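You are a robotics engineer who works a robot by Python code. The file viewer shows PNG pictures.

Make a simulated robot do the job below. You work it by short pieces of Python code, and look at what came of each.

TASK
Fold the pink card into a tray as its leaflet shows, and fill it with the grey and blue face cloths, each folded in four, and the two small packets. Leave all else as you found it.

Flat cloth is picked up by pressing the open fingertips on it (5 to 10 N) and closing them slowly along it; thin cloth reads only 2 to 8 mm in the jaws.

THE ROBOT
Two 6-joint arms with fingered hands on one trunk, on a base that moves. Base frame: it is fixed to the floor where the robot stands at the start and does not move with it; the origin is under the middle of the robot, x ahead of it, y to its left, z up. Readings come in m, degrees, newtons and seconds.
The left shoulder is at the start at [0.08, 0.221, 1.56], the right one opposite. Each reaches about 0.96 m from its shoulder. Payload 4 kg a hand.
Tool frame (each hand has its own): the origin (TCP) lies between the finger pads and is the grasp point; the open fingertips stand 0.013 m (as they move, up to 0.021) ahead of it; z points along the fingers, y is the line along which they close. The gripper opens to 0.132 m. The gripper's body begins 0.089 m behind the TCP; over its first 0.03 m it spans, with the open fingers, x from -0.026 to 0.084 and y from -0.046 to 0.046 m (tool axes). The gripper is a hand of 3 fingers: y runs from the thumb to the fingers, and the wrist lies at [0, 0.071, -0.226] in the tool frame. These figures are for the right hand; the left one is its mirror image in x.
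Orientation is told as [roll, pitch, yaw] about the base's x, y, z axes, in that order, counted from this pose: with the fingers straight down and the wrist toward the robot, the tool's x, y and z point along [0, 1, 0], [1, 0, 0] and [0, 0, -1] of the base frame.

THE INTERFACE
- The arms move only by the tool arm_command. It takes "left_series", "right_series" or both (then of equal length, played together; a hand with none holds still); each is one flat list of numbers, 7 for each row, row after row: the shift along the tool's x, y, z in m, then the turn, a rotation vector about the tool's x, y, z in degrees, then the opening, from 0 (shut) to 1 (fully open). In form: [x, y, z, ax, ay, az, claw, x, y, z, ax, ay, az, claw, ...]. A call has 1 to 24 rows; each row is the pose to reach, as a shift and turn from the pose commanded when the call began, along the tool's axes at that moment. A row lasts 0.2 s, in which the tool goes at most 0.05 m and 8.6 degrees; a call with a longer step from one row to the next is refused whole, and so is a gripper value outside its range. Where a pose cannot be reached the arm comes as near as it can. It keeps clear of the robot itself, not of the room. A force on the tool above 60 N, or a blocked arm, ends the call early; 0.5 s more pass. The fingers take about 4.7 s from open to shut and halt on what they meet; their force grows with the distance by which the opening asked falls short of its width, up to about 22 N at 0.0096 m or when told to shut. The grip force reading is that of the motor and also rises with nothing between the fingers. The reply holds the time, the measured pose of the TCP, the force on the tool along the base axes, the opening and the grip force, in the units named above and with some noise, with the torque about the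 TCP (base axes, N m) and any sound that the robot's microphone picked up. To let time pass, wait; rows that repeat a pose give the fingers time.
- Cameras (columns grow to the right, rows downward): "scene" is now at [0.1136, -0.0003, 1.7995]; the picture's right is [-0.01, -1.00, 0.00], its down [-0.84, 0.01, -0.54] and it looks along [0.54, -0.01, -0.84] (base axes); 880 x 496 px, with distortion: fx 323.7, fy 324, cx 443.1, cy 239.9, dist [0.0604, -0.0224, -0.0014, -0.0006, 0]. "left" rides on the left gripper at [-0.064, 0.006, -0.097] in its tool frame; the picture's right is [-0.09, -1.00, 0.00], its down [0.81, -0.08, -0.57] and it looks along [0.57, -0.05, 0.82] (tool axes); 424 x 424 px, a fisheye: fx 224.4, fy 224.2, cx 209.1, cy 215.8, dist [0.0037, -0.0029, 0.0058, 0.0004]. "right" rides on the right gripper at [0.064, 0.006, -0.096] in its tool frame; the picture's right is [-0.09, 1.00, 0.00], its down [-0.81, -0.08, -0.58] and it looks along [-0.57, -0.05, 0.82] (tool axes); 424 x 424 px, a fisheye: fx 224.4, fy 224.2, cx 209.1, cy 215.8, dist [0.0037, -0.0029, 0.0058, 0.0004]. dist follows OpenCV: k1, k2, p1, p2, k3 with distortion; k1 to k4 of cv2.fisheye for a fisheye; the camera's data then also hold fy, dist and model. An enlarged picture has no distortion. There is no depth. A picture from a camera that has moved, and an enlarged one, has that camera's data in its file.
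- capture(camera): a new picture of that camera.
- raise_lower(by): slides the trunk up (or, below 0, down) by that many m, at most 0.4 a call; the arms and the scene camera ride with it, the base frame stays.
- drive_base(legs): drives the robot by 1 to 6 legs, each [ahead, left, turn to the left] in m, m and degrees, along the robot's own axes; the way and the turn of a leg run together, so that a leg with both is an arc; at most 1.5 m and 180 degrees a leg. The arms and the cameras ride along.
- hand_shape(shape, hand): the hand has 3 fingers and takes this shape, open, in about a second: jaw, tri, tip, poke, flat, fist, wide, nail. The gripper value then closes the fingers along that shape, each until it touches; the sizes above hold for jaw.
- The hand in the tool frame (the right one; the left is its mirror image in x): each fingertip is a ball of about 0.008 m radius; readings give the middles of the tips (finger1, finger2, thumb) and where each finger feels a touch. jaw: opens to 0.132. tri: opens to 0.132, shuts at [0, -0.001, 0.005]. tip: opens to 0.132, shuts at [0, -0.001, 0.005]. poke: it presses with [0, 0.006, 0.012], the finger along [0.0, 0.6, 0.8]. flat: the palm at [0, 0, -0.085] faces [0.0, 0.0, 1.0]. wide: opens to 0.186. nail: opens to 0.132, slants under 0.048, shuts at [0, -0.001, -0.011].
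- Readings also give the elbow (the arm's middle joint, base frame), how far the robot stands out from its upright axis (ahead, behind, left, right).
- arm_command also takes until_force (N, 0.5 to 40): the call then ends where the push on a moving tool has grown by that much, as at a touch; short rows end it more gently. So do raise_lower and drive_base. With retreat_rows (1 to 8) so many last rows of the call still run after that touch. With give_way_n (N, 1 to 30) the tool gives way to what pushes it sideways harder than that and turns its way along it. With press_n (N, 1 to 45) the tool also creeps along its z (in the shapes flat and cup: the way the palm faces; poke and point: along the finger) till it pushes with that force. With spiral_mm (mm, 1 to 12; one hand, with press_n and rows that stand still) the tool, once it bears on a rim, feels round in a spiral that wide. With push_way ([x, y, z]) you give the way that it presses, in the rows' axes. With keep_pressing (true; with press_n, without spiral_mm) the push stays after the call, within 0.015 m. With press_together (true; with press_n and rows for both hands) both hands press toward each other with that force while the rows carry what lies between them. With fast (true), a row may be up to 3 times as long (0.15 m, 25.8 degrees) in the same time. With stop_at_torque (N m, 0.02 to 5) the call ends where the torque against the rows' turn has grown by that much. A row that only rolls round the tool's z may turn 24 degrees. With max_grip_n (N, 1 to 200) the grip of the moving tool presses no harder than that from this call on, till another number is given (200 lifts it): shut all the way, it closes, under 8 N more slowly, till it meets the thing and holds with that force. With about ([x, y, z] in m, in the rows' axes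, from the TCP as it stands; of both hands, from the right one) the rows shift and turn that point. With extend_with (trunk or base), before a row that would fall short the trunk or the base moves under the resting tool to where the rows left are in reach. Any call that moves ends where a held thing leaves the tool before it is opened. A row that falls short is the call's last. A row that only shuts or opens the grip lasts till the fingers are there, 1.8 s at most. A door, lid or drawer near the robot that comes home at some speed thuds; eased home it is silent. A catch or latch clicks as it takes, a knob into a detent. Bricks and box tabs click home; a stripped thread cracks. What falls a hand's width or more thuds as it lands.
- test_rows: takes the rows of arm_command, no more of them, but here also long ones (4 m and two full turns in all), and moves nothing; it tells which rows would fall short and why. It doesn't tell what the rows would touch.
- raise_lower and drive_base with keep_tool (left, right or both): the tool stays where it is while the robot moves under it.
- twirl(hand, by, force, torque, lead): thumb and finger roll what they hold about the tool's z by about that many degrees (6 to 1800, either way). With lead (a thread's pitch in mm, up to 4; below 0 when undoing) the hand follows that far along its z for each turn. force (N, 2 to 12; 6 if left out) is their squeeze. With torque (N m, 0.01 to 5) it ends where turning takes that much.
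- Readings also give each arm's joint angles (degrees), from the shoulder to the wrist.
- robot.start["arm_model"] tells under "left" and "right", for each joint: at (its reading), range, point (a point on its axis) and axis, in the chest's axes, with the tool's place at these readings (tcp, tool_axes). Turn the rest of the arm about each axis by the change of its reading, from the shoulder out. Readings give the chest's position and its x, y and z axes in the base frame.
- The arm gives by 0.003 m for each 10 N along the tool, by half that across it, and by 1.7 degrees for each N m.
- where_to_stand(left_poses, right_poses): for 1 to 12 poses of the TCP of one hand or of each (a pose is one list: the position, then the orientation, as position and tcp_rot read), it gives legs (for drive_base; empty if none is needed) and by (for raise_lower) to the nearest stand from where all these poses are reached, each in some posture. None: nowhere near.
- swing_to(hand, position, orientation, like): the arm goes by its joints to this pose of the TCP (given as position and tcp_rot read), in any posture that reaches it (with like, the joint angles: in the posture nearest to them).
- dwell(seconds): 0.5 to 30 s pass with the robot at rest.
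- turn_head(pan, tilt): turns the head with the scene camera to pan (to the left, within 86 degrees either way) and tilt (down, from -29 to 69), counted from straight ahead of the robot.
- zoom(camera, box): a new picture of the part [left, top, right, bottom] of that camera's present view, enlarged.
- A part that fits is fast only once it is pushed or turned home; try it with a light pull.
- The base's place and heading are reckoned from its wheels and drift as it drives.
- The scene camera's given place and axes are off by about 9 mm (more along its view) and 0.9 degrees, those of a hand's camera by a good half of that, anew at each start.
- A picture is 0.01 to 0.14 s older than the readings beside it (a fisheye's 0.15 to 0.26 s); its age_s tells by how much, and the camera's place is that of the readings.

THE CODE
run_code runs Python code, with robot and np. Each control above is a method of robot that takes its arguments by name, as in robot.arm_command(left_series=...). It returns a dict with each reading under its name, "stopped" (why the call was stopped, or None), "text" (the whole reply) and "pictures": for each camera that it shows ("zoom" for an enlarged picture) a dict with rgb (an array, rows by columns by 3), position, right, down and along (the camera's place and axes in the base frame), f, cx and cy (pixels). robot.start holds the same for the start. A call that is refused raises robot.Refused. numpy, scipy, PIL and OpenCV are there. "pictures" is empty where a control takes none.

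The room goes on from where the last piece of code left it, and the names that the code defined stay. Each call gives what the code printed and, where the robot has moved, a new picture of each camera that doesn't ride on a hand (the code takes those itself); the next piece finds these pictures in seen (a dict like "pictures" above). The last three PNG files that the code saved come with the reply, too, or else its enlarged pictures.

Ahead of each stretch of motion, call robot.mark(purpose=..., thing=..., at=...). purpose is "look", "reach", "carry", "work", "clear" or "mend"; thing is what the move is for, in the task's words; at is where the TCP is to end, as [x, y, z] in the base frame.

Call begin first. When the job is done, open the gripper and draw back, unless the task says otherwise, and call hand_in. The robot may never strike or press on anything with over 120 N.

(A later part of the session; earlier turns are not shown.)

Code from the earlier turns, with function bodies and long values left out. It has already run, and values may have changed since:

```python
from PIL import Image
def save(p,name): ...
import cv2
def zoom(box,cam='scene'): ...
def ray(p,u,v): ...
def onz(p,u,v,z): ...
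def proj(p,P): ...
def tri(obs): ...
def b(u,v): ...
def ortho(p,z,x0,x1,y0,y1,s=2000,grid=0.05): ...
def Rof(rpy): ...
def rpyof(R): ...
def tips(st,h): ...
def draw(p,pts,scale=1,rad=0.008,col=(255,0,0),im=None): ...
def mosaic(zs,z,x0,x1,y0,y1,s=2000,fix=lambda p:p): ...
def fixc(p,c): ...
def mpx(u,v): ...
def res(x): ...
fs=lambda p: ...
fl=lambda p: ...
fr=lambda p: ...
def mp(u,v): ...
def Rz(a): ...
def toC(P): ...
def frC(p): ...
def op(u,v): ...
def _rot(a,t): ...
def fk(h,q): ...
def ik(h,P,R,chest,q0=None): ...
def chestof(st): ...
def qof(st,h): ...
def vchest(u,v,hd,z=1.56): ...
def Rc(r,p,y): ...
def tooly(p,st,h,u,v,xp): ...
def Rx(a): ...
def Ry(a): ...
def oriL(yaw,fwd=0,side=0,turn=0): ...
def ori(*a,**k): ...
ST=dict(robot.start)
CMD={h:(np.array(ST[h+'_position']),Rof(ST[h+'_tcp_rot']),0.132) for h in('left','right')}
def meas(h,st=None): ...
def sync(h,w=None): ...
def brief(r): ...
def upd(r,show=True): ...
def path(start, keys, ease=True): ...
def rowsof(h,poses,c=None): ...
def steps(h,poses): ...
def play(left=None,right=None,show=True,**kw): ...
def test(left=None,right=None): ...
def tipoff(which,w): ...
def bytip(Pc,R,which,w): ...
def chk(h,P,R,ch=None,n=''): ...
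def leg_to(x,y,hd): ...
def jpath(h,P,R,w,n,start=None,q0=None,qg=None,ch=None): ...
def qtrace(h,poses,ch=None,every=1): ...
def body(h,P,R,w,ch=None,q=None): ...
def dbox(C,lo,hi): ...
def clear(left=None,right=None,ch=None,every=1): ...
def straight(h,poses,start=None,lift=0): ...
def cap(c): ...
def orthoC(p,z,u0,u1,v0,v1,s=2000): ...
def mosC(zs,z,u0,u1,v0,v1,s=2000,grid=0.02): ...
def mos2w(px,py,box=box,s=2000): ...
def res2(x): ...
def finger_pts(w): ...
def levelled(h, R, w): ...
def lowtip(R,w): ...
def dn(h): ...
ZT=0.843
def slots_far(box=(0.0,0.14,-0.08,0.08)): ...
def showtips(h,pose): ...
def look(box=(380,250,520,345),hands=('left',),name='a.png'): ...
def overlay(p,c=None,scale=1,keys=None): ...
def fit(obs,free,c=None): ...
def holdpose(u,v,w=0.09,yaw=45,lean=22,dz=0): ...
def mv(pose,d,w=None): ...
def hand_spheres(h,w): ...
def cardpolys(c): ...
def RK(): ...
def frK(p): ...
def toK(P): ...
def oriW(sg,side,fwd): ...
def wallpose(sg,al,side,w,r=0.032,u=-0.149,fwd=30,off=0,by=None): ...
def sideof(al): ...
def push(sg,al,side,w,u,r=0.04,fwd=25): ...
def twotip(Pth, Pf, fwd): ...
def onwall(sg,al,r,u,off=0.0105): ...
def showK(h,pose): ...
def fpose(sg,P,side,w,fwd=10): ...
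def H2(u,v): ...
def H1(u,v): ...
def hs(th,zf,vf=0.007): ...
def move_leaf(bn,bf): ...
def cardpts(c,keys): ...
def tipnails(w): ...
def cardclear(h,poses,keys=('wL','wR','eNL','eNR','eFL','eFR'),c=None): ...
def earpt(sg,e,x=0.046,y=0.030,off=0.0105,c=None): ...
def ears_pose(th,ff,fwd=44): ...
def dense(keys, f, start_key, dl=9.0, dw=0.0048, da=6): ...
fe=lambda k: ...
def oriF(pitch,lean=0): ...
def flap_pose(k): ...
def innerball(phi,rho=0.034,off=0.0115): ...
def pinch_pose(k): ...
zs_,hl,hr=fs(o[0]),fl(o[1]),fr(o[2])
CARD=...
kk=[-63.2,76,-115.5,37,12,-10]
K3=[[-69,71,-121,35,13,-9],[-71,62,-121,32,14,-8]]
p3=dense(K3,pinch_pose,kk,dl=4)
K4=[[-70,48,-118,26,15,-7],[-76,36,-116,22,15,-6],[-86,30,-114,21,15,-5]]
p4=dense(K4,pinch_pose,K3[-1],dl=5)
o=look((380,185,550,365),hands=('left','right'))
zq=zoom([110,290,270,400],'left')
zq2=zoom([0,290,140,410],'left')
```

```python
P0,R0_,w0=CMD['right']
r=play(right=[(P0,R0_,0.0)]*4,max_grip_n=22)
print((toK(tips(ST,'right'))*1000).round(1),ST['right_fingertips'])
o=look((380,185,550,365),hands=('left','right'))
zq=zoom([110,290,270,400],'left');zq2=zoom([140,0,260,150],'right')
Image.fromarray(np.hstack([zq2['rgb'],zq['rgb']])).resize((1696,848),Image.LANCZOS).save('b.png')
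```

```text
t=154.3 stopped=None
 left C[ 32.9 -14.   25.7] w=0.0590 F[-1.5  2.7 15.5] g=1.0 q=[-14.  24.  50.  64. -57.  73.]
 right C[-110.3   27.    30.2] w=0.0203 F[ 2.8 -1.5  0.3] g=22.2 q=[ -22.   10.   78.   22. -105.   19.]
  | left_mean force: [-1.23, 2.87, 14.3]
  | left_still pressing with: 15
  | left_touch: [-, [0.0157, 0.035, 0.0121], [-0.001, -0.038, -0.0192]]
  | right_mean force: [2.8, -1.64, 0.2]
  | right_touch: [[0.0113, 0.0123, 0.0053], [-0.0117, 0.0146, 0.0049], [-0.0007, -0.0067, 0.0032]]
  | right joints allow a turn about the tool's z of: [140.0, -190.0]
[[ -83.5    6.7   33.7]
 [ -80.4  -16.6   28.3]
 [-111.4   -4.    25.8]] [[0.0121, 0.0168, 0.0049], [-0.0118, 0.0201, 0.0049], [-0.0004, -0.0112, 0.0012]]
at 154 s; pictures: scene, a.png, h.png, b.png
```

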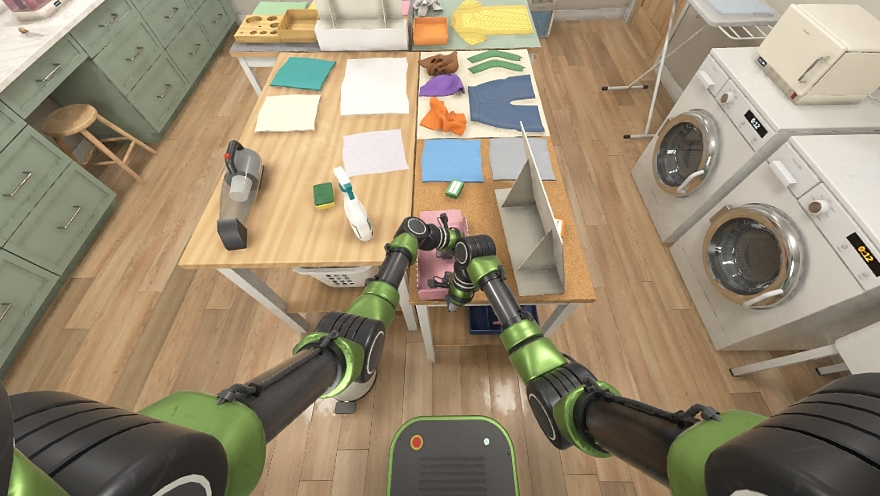

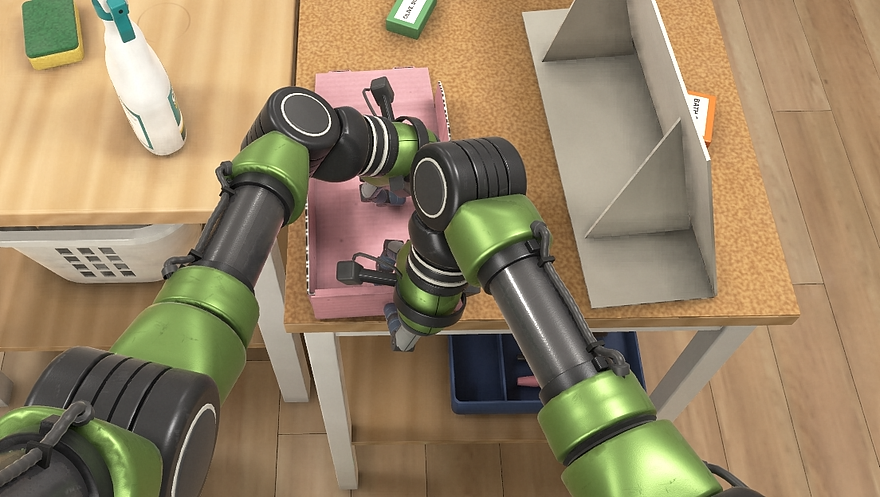

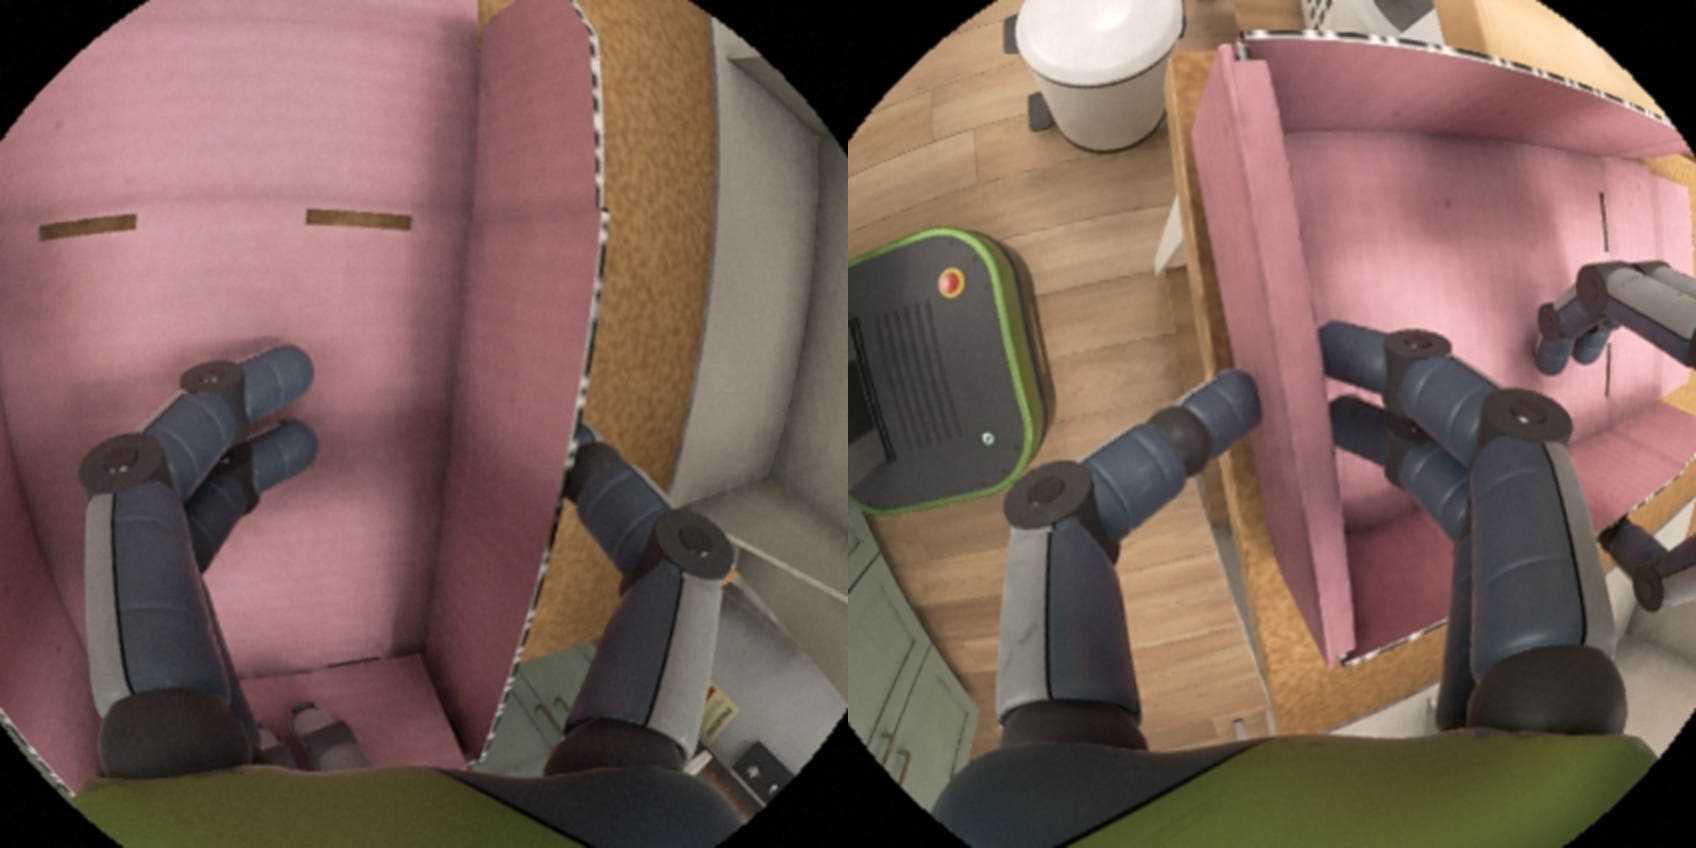

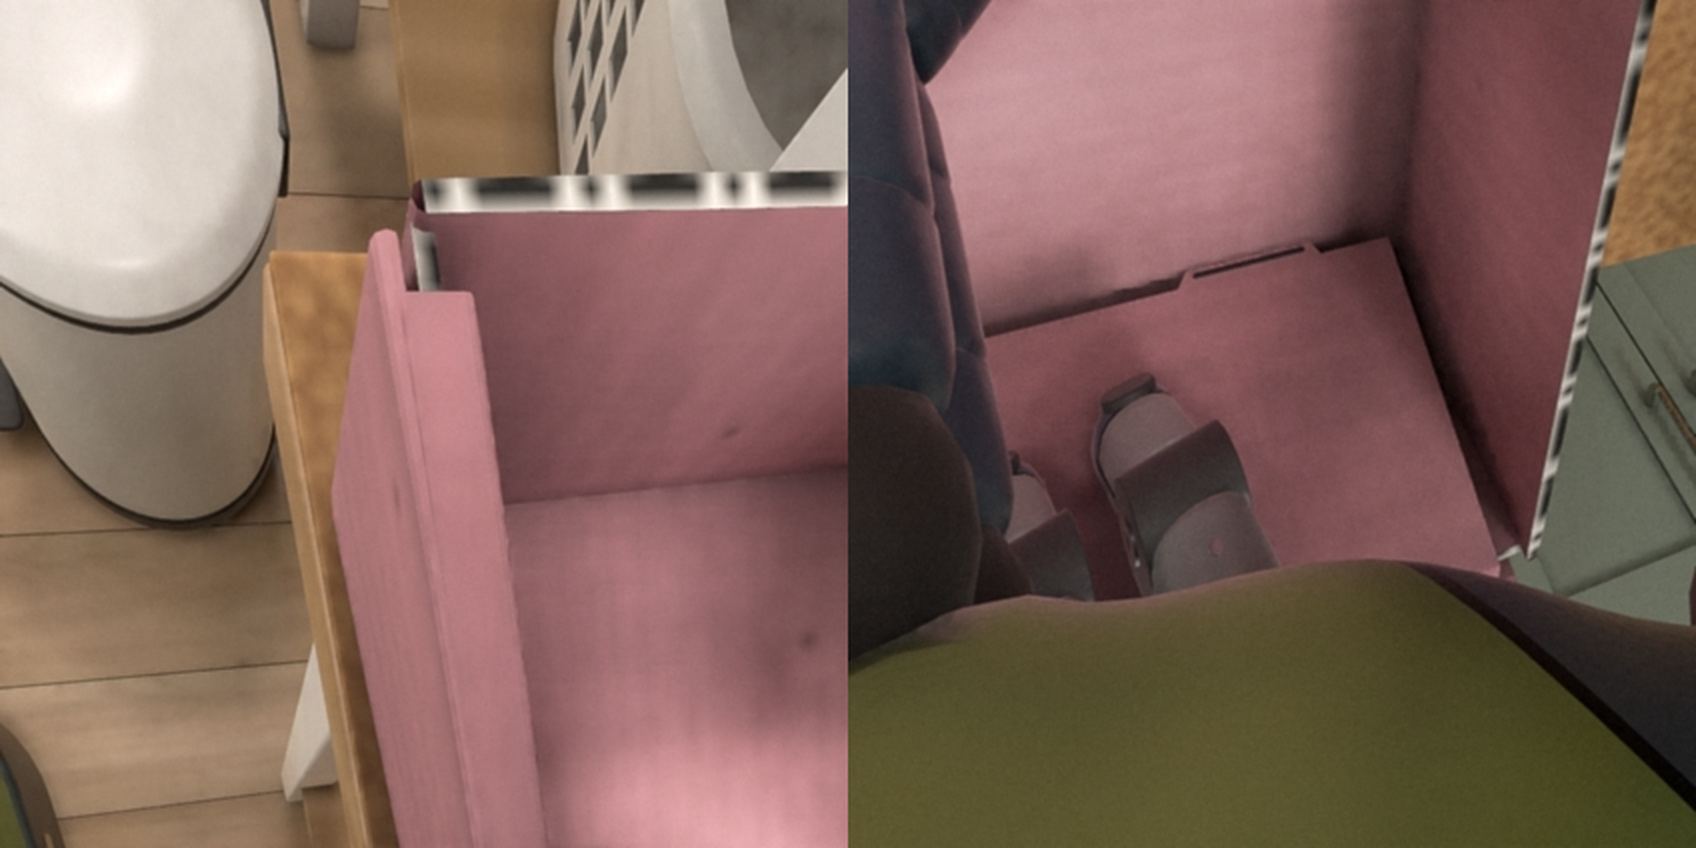

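```python
def rock(h,deg,about,n=3,dz=0):
    P0,R0_,w0=CMD[h];out=[]
    for s_ in np.arange(1,n+1)/n:
        Q=RK()@Ry(-deg*s_)@RK().T;out.append((about+Q@(P0-about)+[0,0,dz*s_],Q@R0_,w0))
    return out
piv=frK([-0.104,0,0.027])
r=play(right=rock('right',10,piv)+rock('right',10,piv)[-1:]*2)
print((toK(tips(ST,'right'))*1000).round(1),ST['right_fingertips'])
def ends():
    zq=zoom([110,290,270,400],'left');zq2=zoom([140,0,260,150],'right')
    Image.fromarray(np.hstack([zq2['rgb'],zq['rgb']])).resize((1696,848),Image.LANCZOS).save('b.png')
ends()
```

```text
t=155.9 stopped=None
 left C[ 32.9 -14.2  25.7] w=0.0590 F[-2.   2.3 15.6] g=0.5 q=[-14.  24.  50.  64. -57.  73.]
 right C[-112.2   27.    29.6] w=0.0182 F[ 1.  -1.2  0.1] g=21.7 q=[-24.   5.  85.  18. -97.  18.]
  | left_mean force: [-1.12, 2.65, 15.51]
  | left_still pressing with: 15
  | left_touch: [-, [0.0156, 0.0351, 0.0122], [-0.0006, -0.0387, -0.0194]]
  | right_mean force: [1.06, -1.34, 0.17]
  | right_touch: [[0.0108, 0.0114, 0.0038], [-0.0123, 0.0126, 0.0033], [0.0003, -0.0051, 0.0034]]
  | right joints allow a turn about the tool's z of: [140.0, -190.0]
[[ -86.3    6.9   36. ]
 [ -84.   -16.7   29.7]
 [-111.2   -4.5   23.9]] [[0.0121, 0.0168, 0.0049], [-0.0124, 0.0179, 0.0055], [-0.0008, -0.0099, 0.0012]]
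at 156 s; pictures: scene, b.png
```

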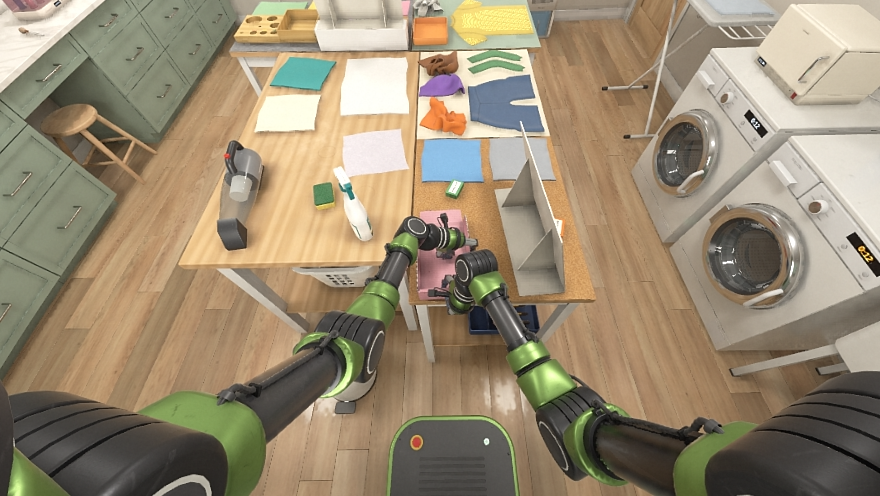

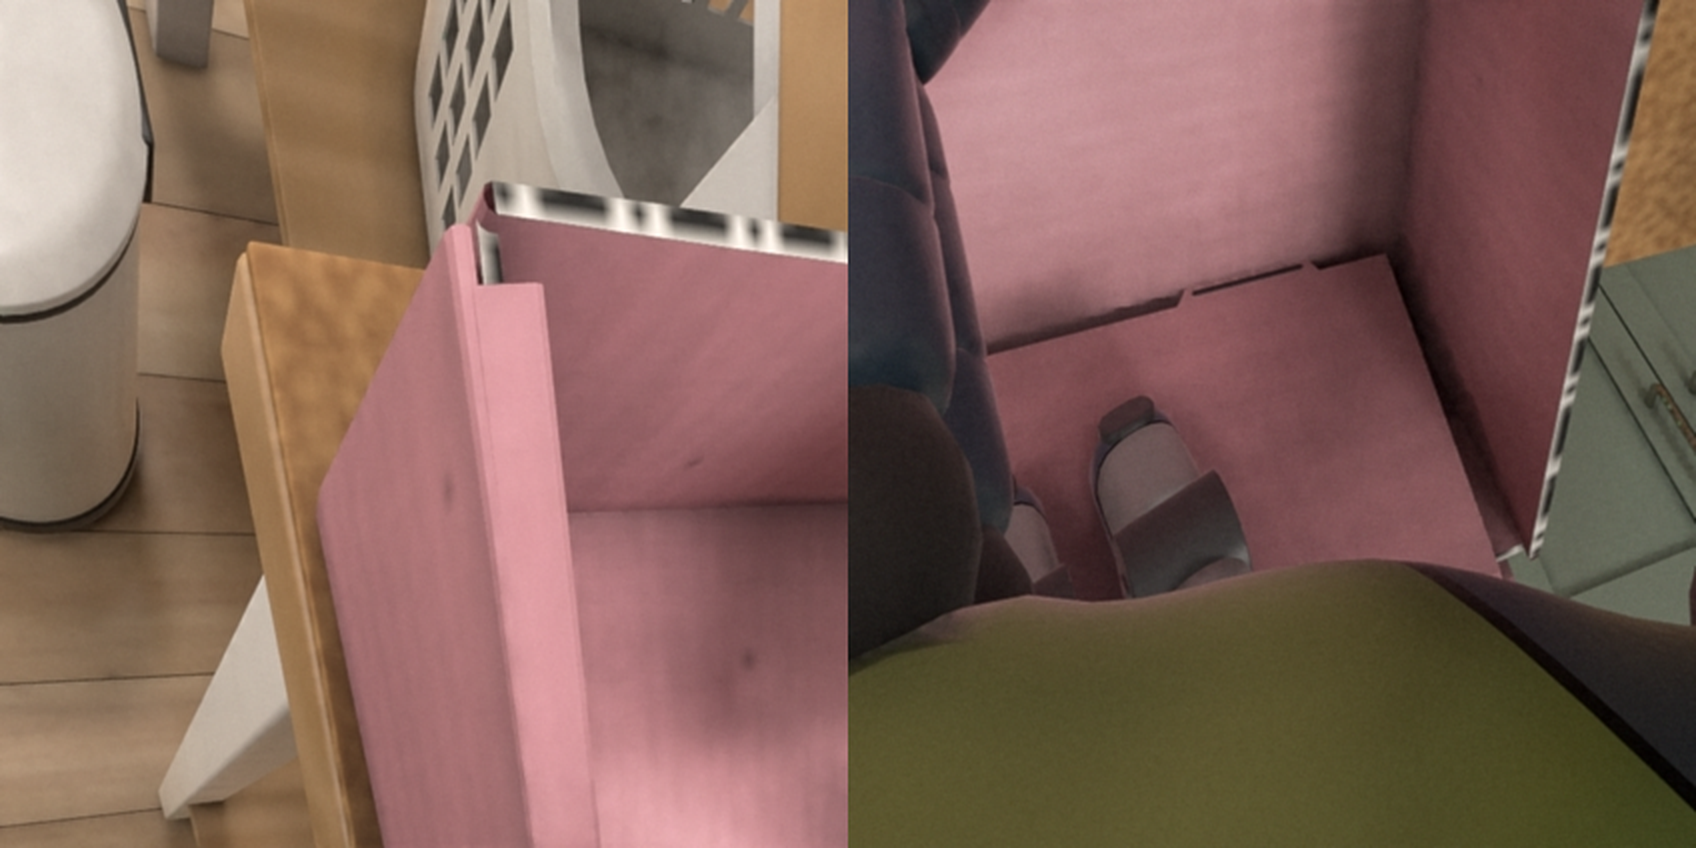

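```python
zq=fl(zoom([150,310,220,360],'left'));hl=fl(cap('left'))
save(zq,'b.png')
print(toK(onz(hl,*H1(359,219),ZT))*1000,toK(onz(hl,*H1(88,227),ZT))*1000)
im=np.ascontiguousarray(cv2.resize(zq['rgb'],None,fx=3,fy=3,interpolation=cv2.INTER_CUBIC))
im=np.clip(im.astype(float)*1.5,0,255).astype(np.uint8)
for u_,col in((-0.085,(0,255,0)),(-0.090,(255,255,0)),(-0.0947,(0,0,255)),(-0.0993,(0,0,255))):
    uv=(proj(zq,[frK([u_,-0.075,0]),frK([u_,-0.005,0])])+.5)*3-.5;cv2.line(im,tuple(uv[0].astype(int)),tuple(uv[1].astype(int)),col,1)
Image.fromarray(im).save('b.png')
```

```text
[ 96.57839485 -42.09077705   0.        ] [95.73257598 39.46315559  0.        ]
at 157 s; pictures: b.png
```

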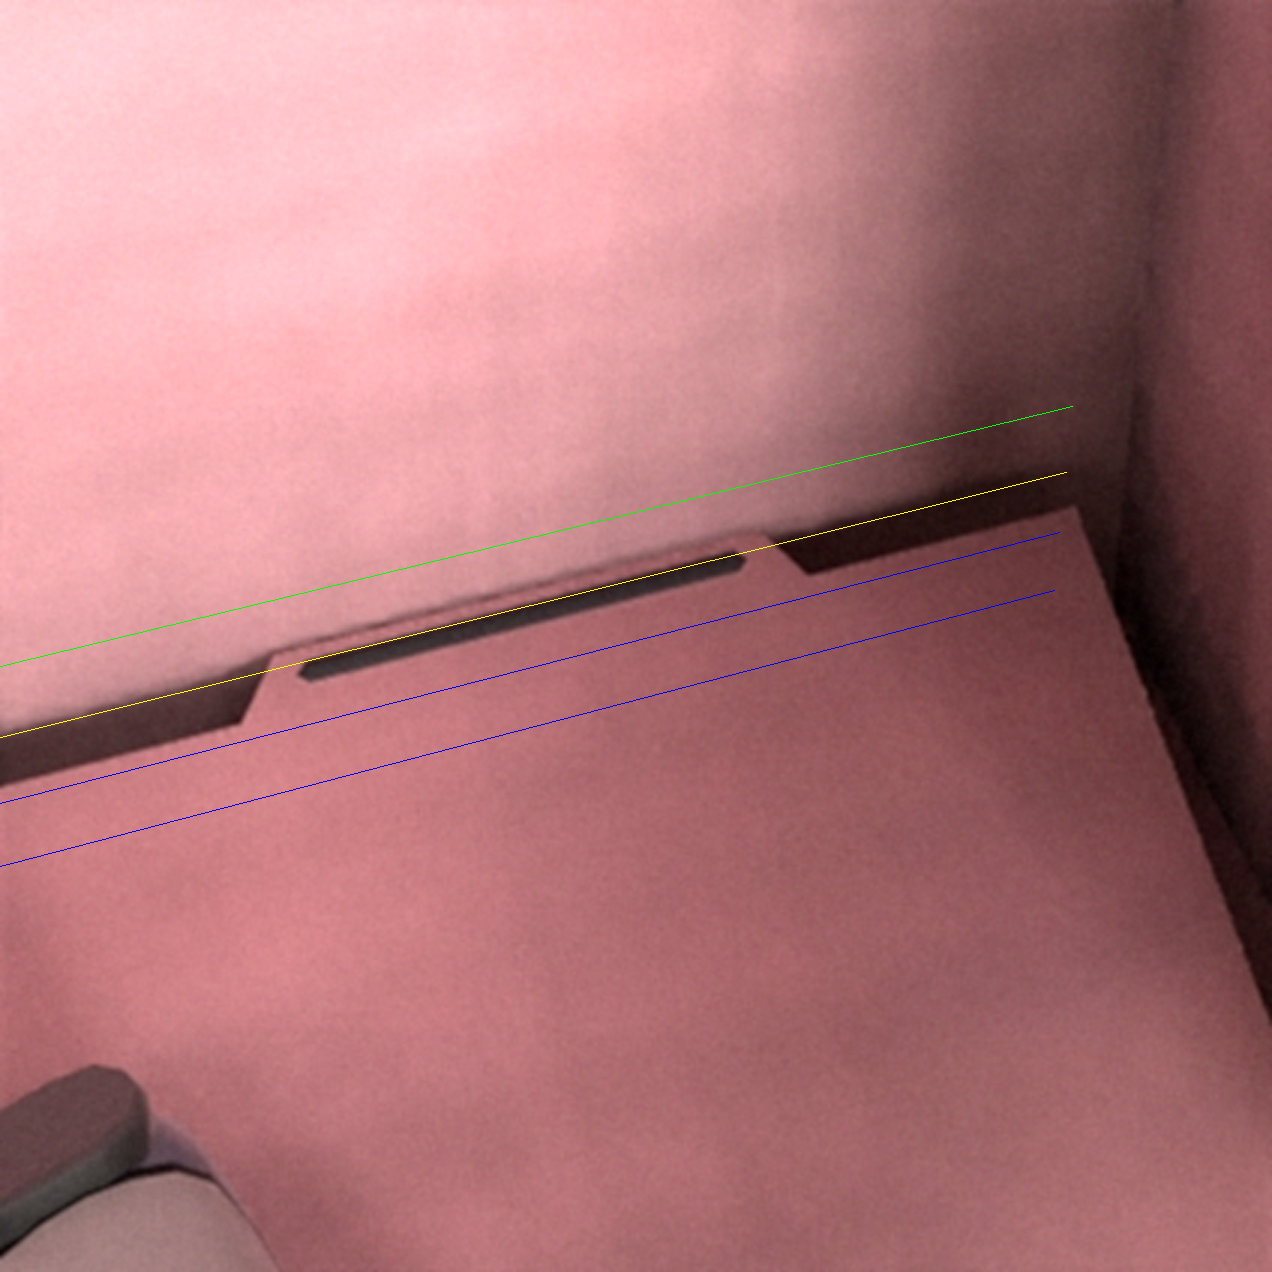

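```python
q_=rock('right',9,frK([-0.104,0,0.025]));q_=[(P+RK()@[-0.002*(i+1)/3,0,0],R,w) for i,(P,R,w) in enumerate(q_)]
r=play(right=q_+q_[-1:]*2)
print((toK(tips(ST,'right'))*1000).round(1),ST['right_fingertips'])
def tabview():
    zq=fl(zoom([150,310,220,360],'left'))
    im=np.ascontiguousarray(cv2.resize(zq['rgb'],None,fx=2,fy=2,interpolation=cv2.INTER_CUBIC));im=np.clip(im.astype(float)*1.5,0,255).astype(np.uint8)
    for u_,col in((-0.090,(255,255,0)),(-0.0947,(0,0,255))):
        uv=(proj(zq,[frK([u_,-0.075,0]),frK([u_,-0.062,0])])+.5)*2-.5;cv2.line(im,tuple(uv[0].astype(int)),tuple(uv[1].astype(int)),col,1)
    z2=zoom([140,0,260,150],'right')
    Image.fromarray(np.hstack([im,cv2.resize(z2['rgb'],None,fx=2,fy=2,interpolation=cv2.INTER_CUBIC)])).save('b.png')
tabview()
```

```text
t=158.7 stopped=None
 left C[ 33.1 -14.6  25.9] w=0.0592 F[-2.5  2.1 14.5] g=0.4 q=[-14.  24.  50.  64. -57.  74.]
 right C[-113.4   27.1   29.9] w=0.0165 F[ 3.1 -1.8 -0.9] g=21.5 q=[-26.  -0.  89.  15. -87.  18.]
  | left_mean force: [-2.12, 2.66, 16.13]
  | left_still pressing with: 15
  | left_touch: [-, [0.0161, 0.0354, 0.0121], [-0.001, -0.0382, -0.0197]]
  | right_mean force: [3.14, -2.32, -1.44]
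  | right_touch: [[0.0122, 0.0106, 0.0023], [-0.0104, 0.0102, 0.0007], [-0.002, -0.0059, 0.0055]]
  | right joints allow a turn about the tool's z of: [140.0, -200.0]
[[ -90.2    6.4   38.3]
 [ -89.   -16.7   32.1]
 [-111.2   -3.7   24.8]] [[0.0117, 0.0153, 0.0043], [-0.0123, 0.0146, 0.0041], [0.0002, -0.0087, 0.0002]]
at 159 s; pictures: scene, b.png
```

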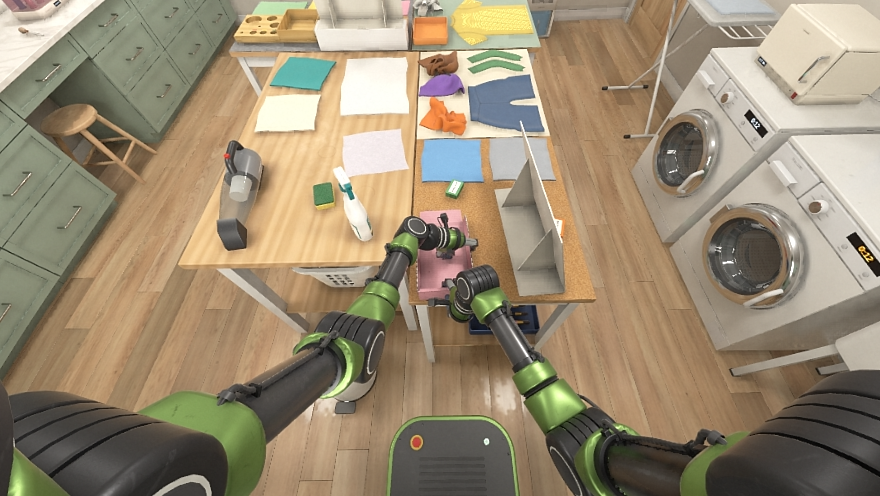

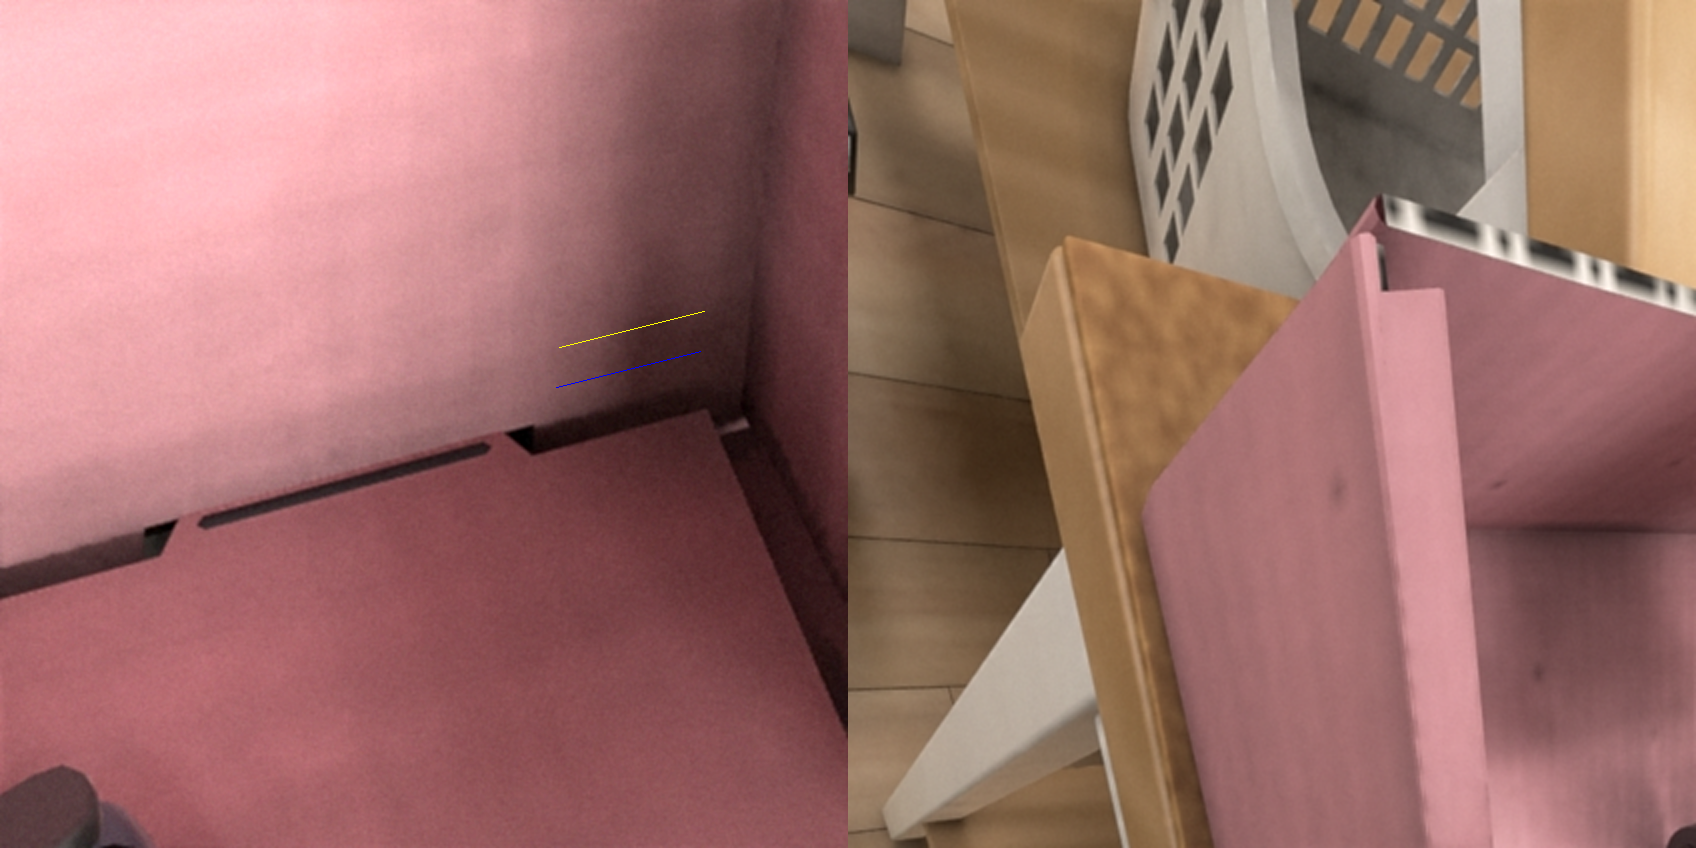

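```python
q_=rock('right',-15,frK([-0.104,0,0.027]),n=5,dz=-0.003)
r=play(right=q_+q_[-1:]*2)
print((toK(tips(ST,'right'))*1000).round(1),ST['right_fingertips'])
tabview()
```

```text
t=160.2 stopped=None
 left C[ 32.9 -14.3  25.8] w=0.0592 F[-1.7  1.7 15.7] g=0.1 q=[-14.  24.  50.  64. -57.  73.]
 right C[-112.9   27.3   29.7] w=0.0143 F[ 3.4 -1.6  0.5] g=22.3 q=[ -23.    8.   82.   20. -101.   18.]
  | left_mean force: [-1.31, 2.16, 14.96]
  | left_still pressing with: 15
  | left_touch: [-, [0.0153, 0.0357, 0.0115], [-0.0008, -0.0376, -0.0189]]
  | right_mean force: [1.7, -2.31, 0.54]
  | right_touch: [[0.0118, 0.0076, 0.0017], [-0.0115, 0.0082, 0.0021], [0.0004, -0.0034, 0.0027]]
  | right joints allow a turn about the tool's z of: [140.0, -190.0]
[[ -90.2    7.9   34. ]
 [ -89.5  -15.8   28.2]
 [-112.3   -3.5   25.7]] [[0.0128, 0.013, 0.0042], [-0.0116, 0.0135, 0.0037], [0.0, -0.0096, 0.0006]]
at 160 s; pictures: scene, b.png
```

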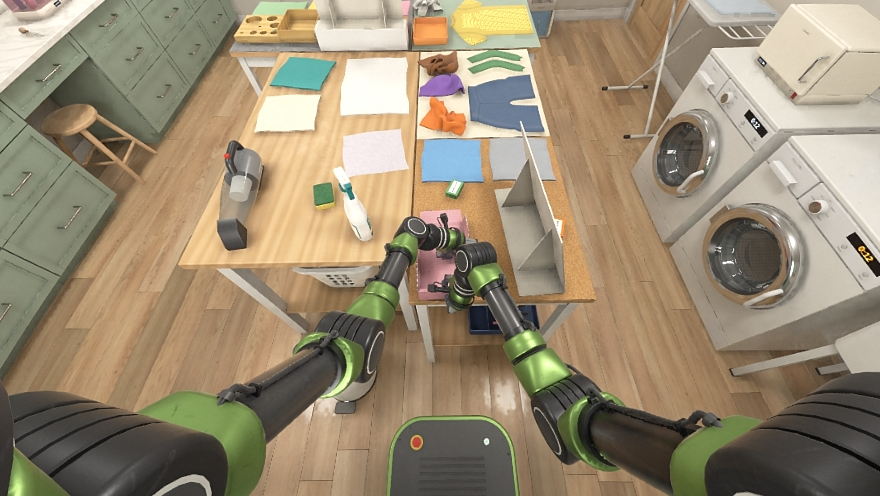

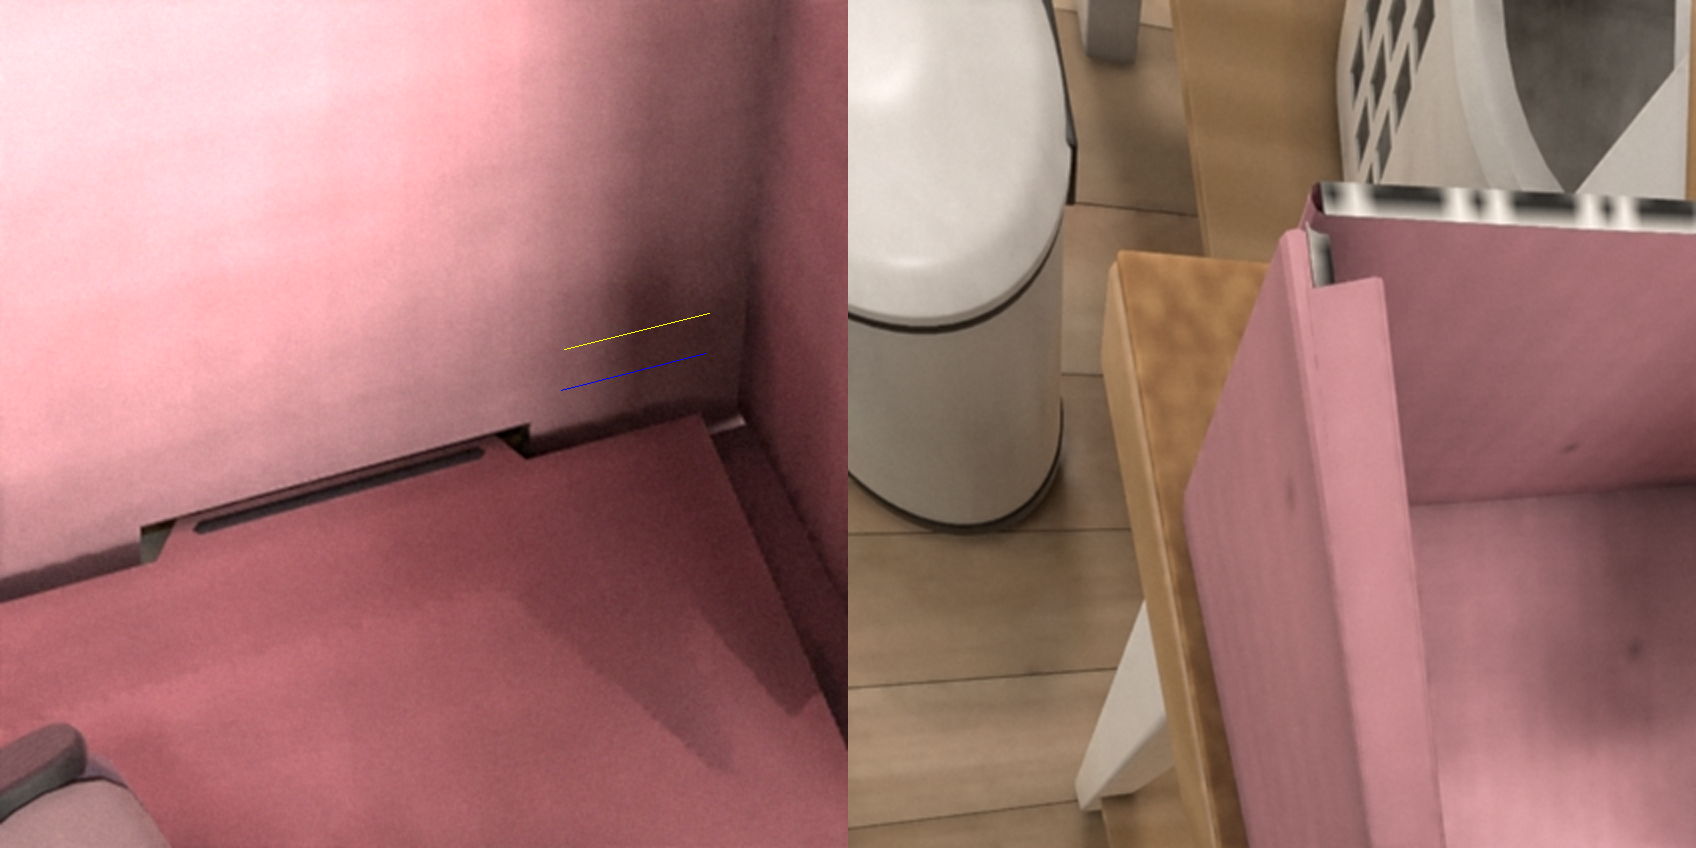

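```python
q_=rock('right',-6,frK([-0.104,0,0.027]),n=4)
r=play(right=q_+q_[-1:]*4,press_n=18,push_way=dn('right'));sync('right',0.0)
print((toK(tips(ST,'right'))*1000).round(1),ST['right_fingertips'])
tabview()
```

```text
t=162.0 stopped=None
 left C[ 32.8 -13.7  25.8] w=0.0585 F[ 0.3  2.5 13.9] g=0.4 q=[-14.  25.  49.  64. -57.  73.]
 right C[-113.6   27.7   25.8] w=0.0152 F[-2.6 -0.9 16.9] g=22.0 q=[ -22.   12.   76.   22. -105.   19.]
  | left_mean force: [0.8, 2.16, 14.05]
  | left_still pressing with: 15
  | left_touch: [-, [0.0155, 0.0337, 0.0118], [-0.0013, -0.0364, -0.0182]]
  | right_mean force: [-2.13, -0.58, 17.42]
  | right_touch: [[0.0113, 0.0085, 0.003], [-0.0117, 0.0092, 0.0021], [0.0005, -0.0014, 0.0011]]
  | right joints allow a turn about the tool's z of: [140.0, -190.0]
  | heard: click, click
[[ -90.5    8.4   28.7]
 [ -90.   -16.    22.4]
 [-112.    -3.5   25.5]] [[0.0128, 0.013, 0.0042], [-0.0124, 0.0139, 0.004], [0.0003, -0.0075, -0.0017]]
at 162 s; pictures: scene, b.png
```

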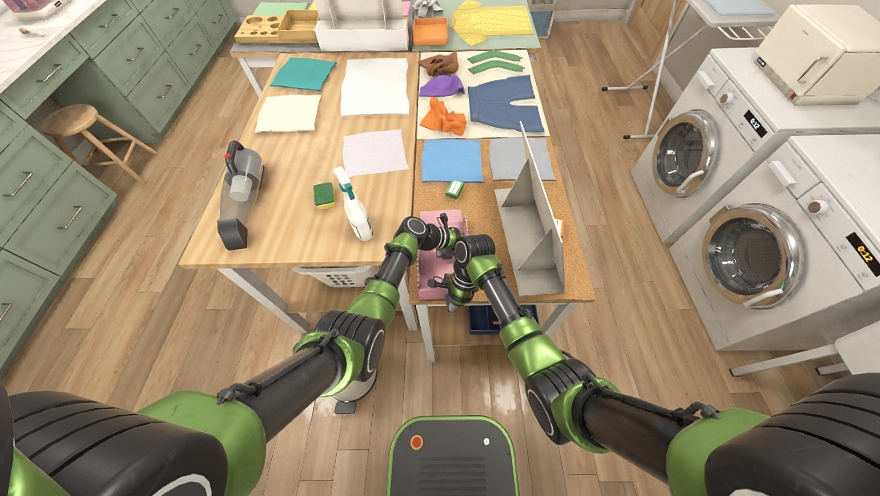

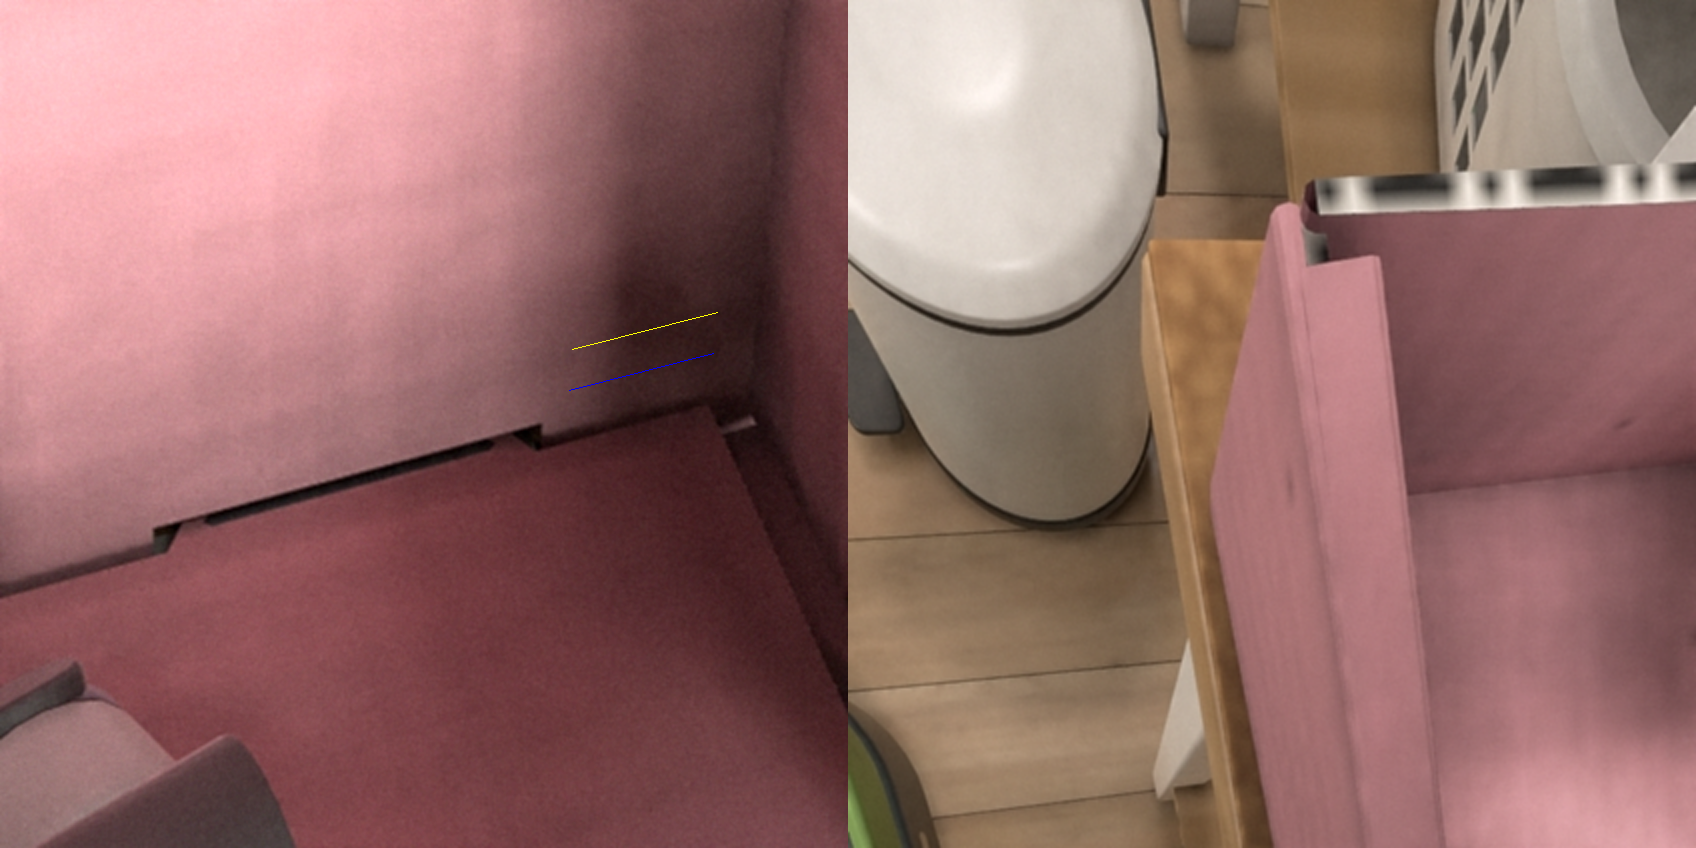

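```python
s=cap('scene');Image.fromarray(s['rgb']).resize((1760,992),Image.LANCZOS).save('s.png')
out=look([330,130,560,330],['left','right'])
```

```text
at 162 s; pictures: s.png, a.png, h.png
```

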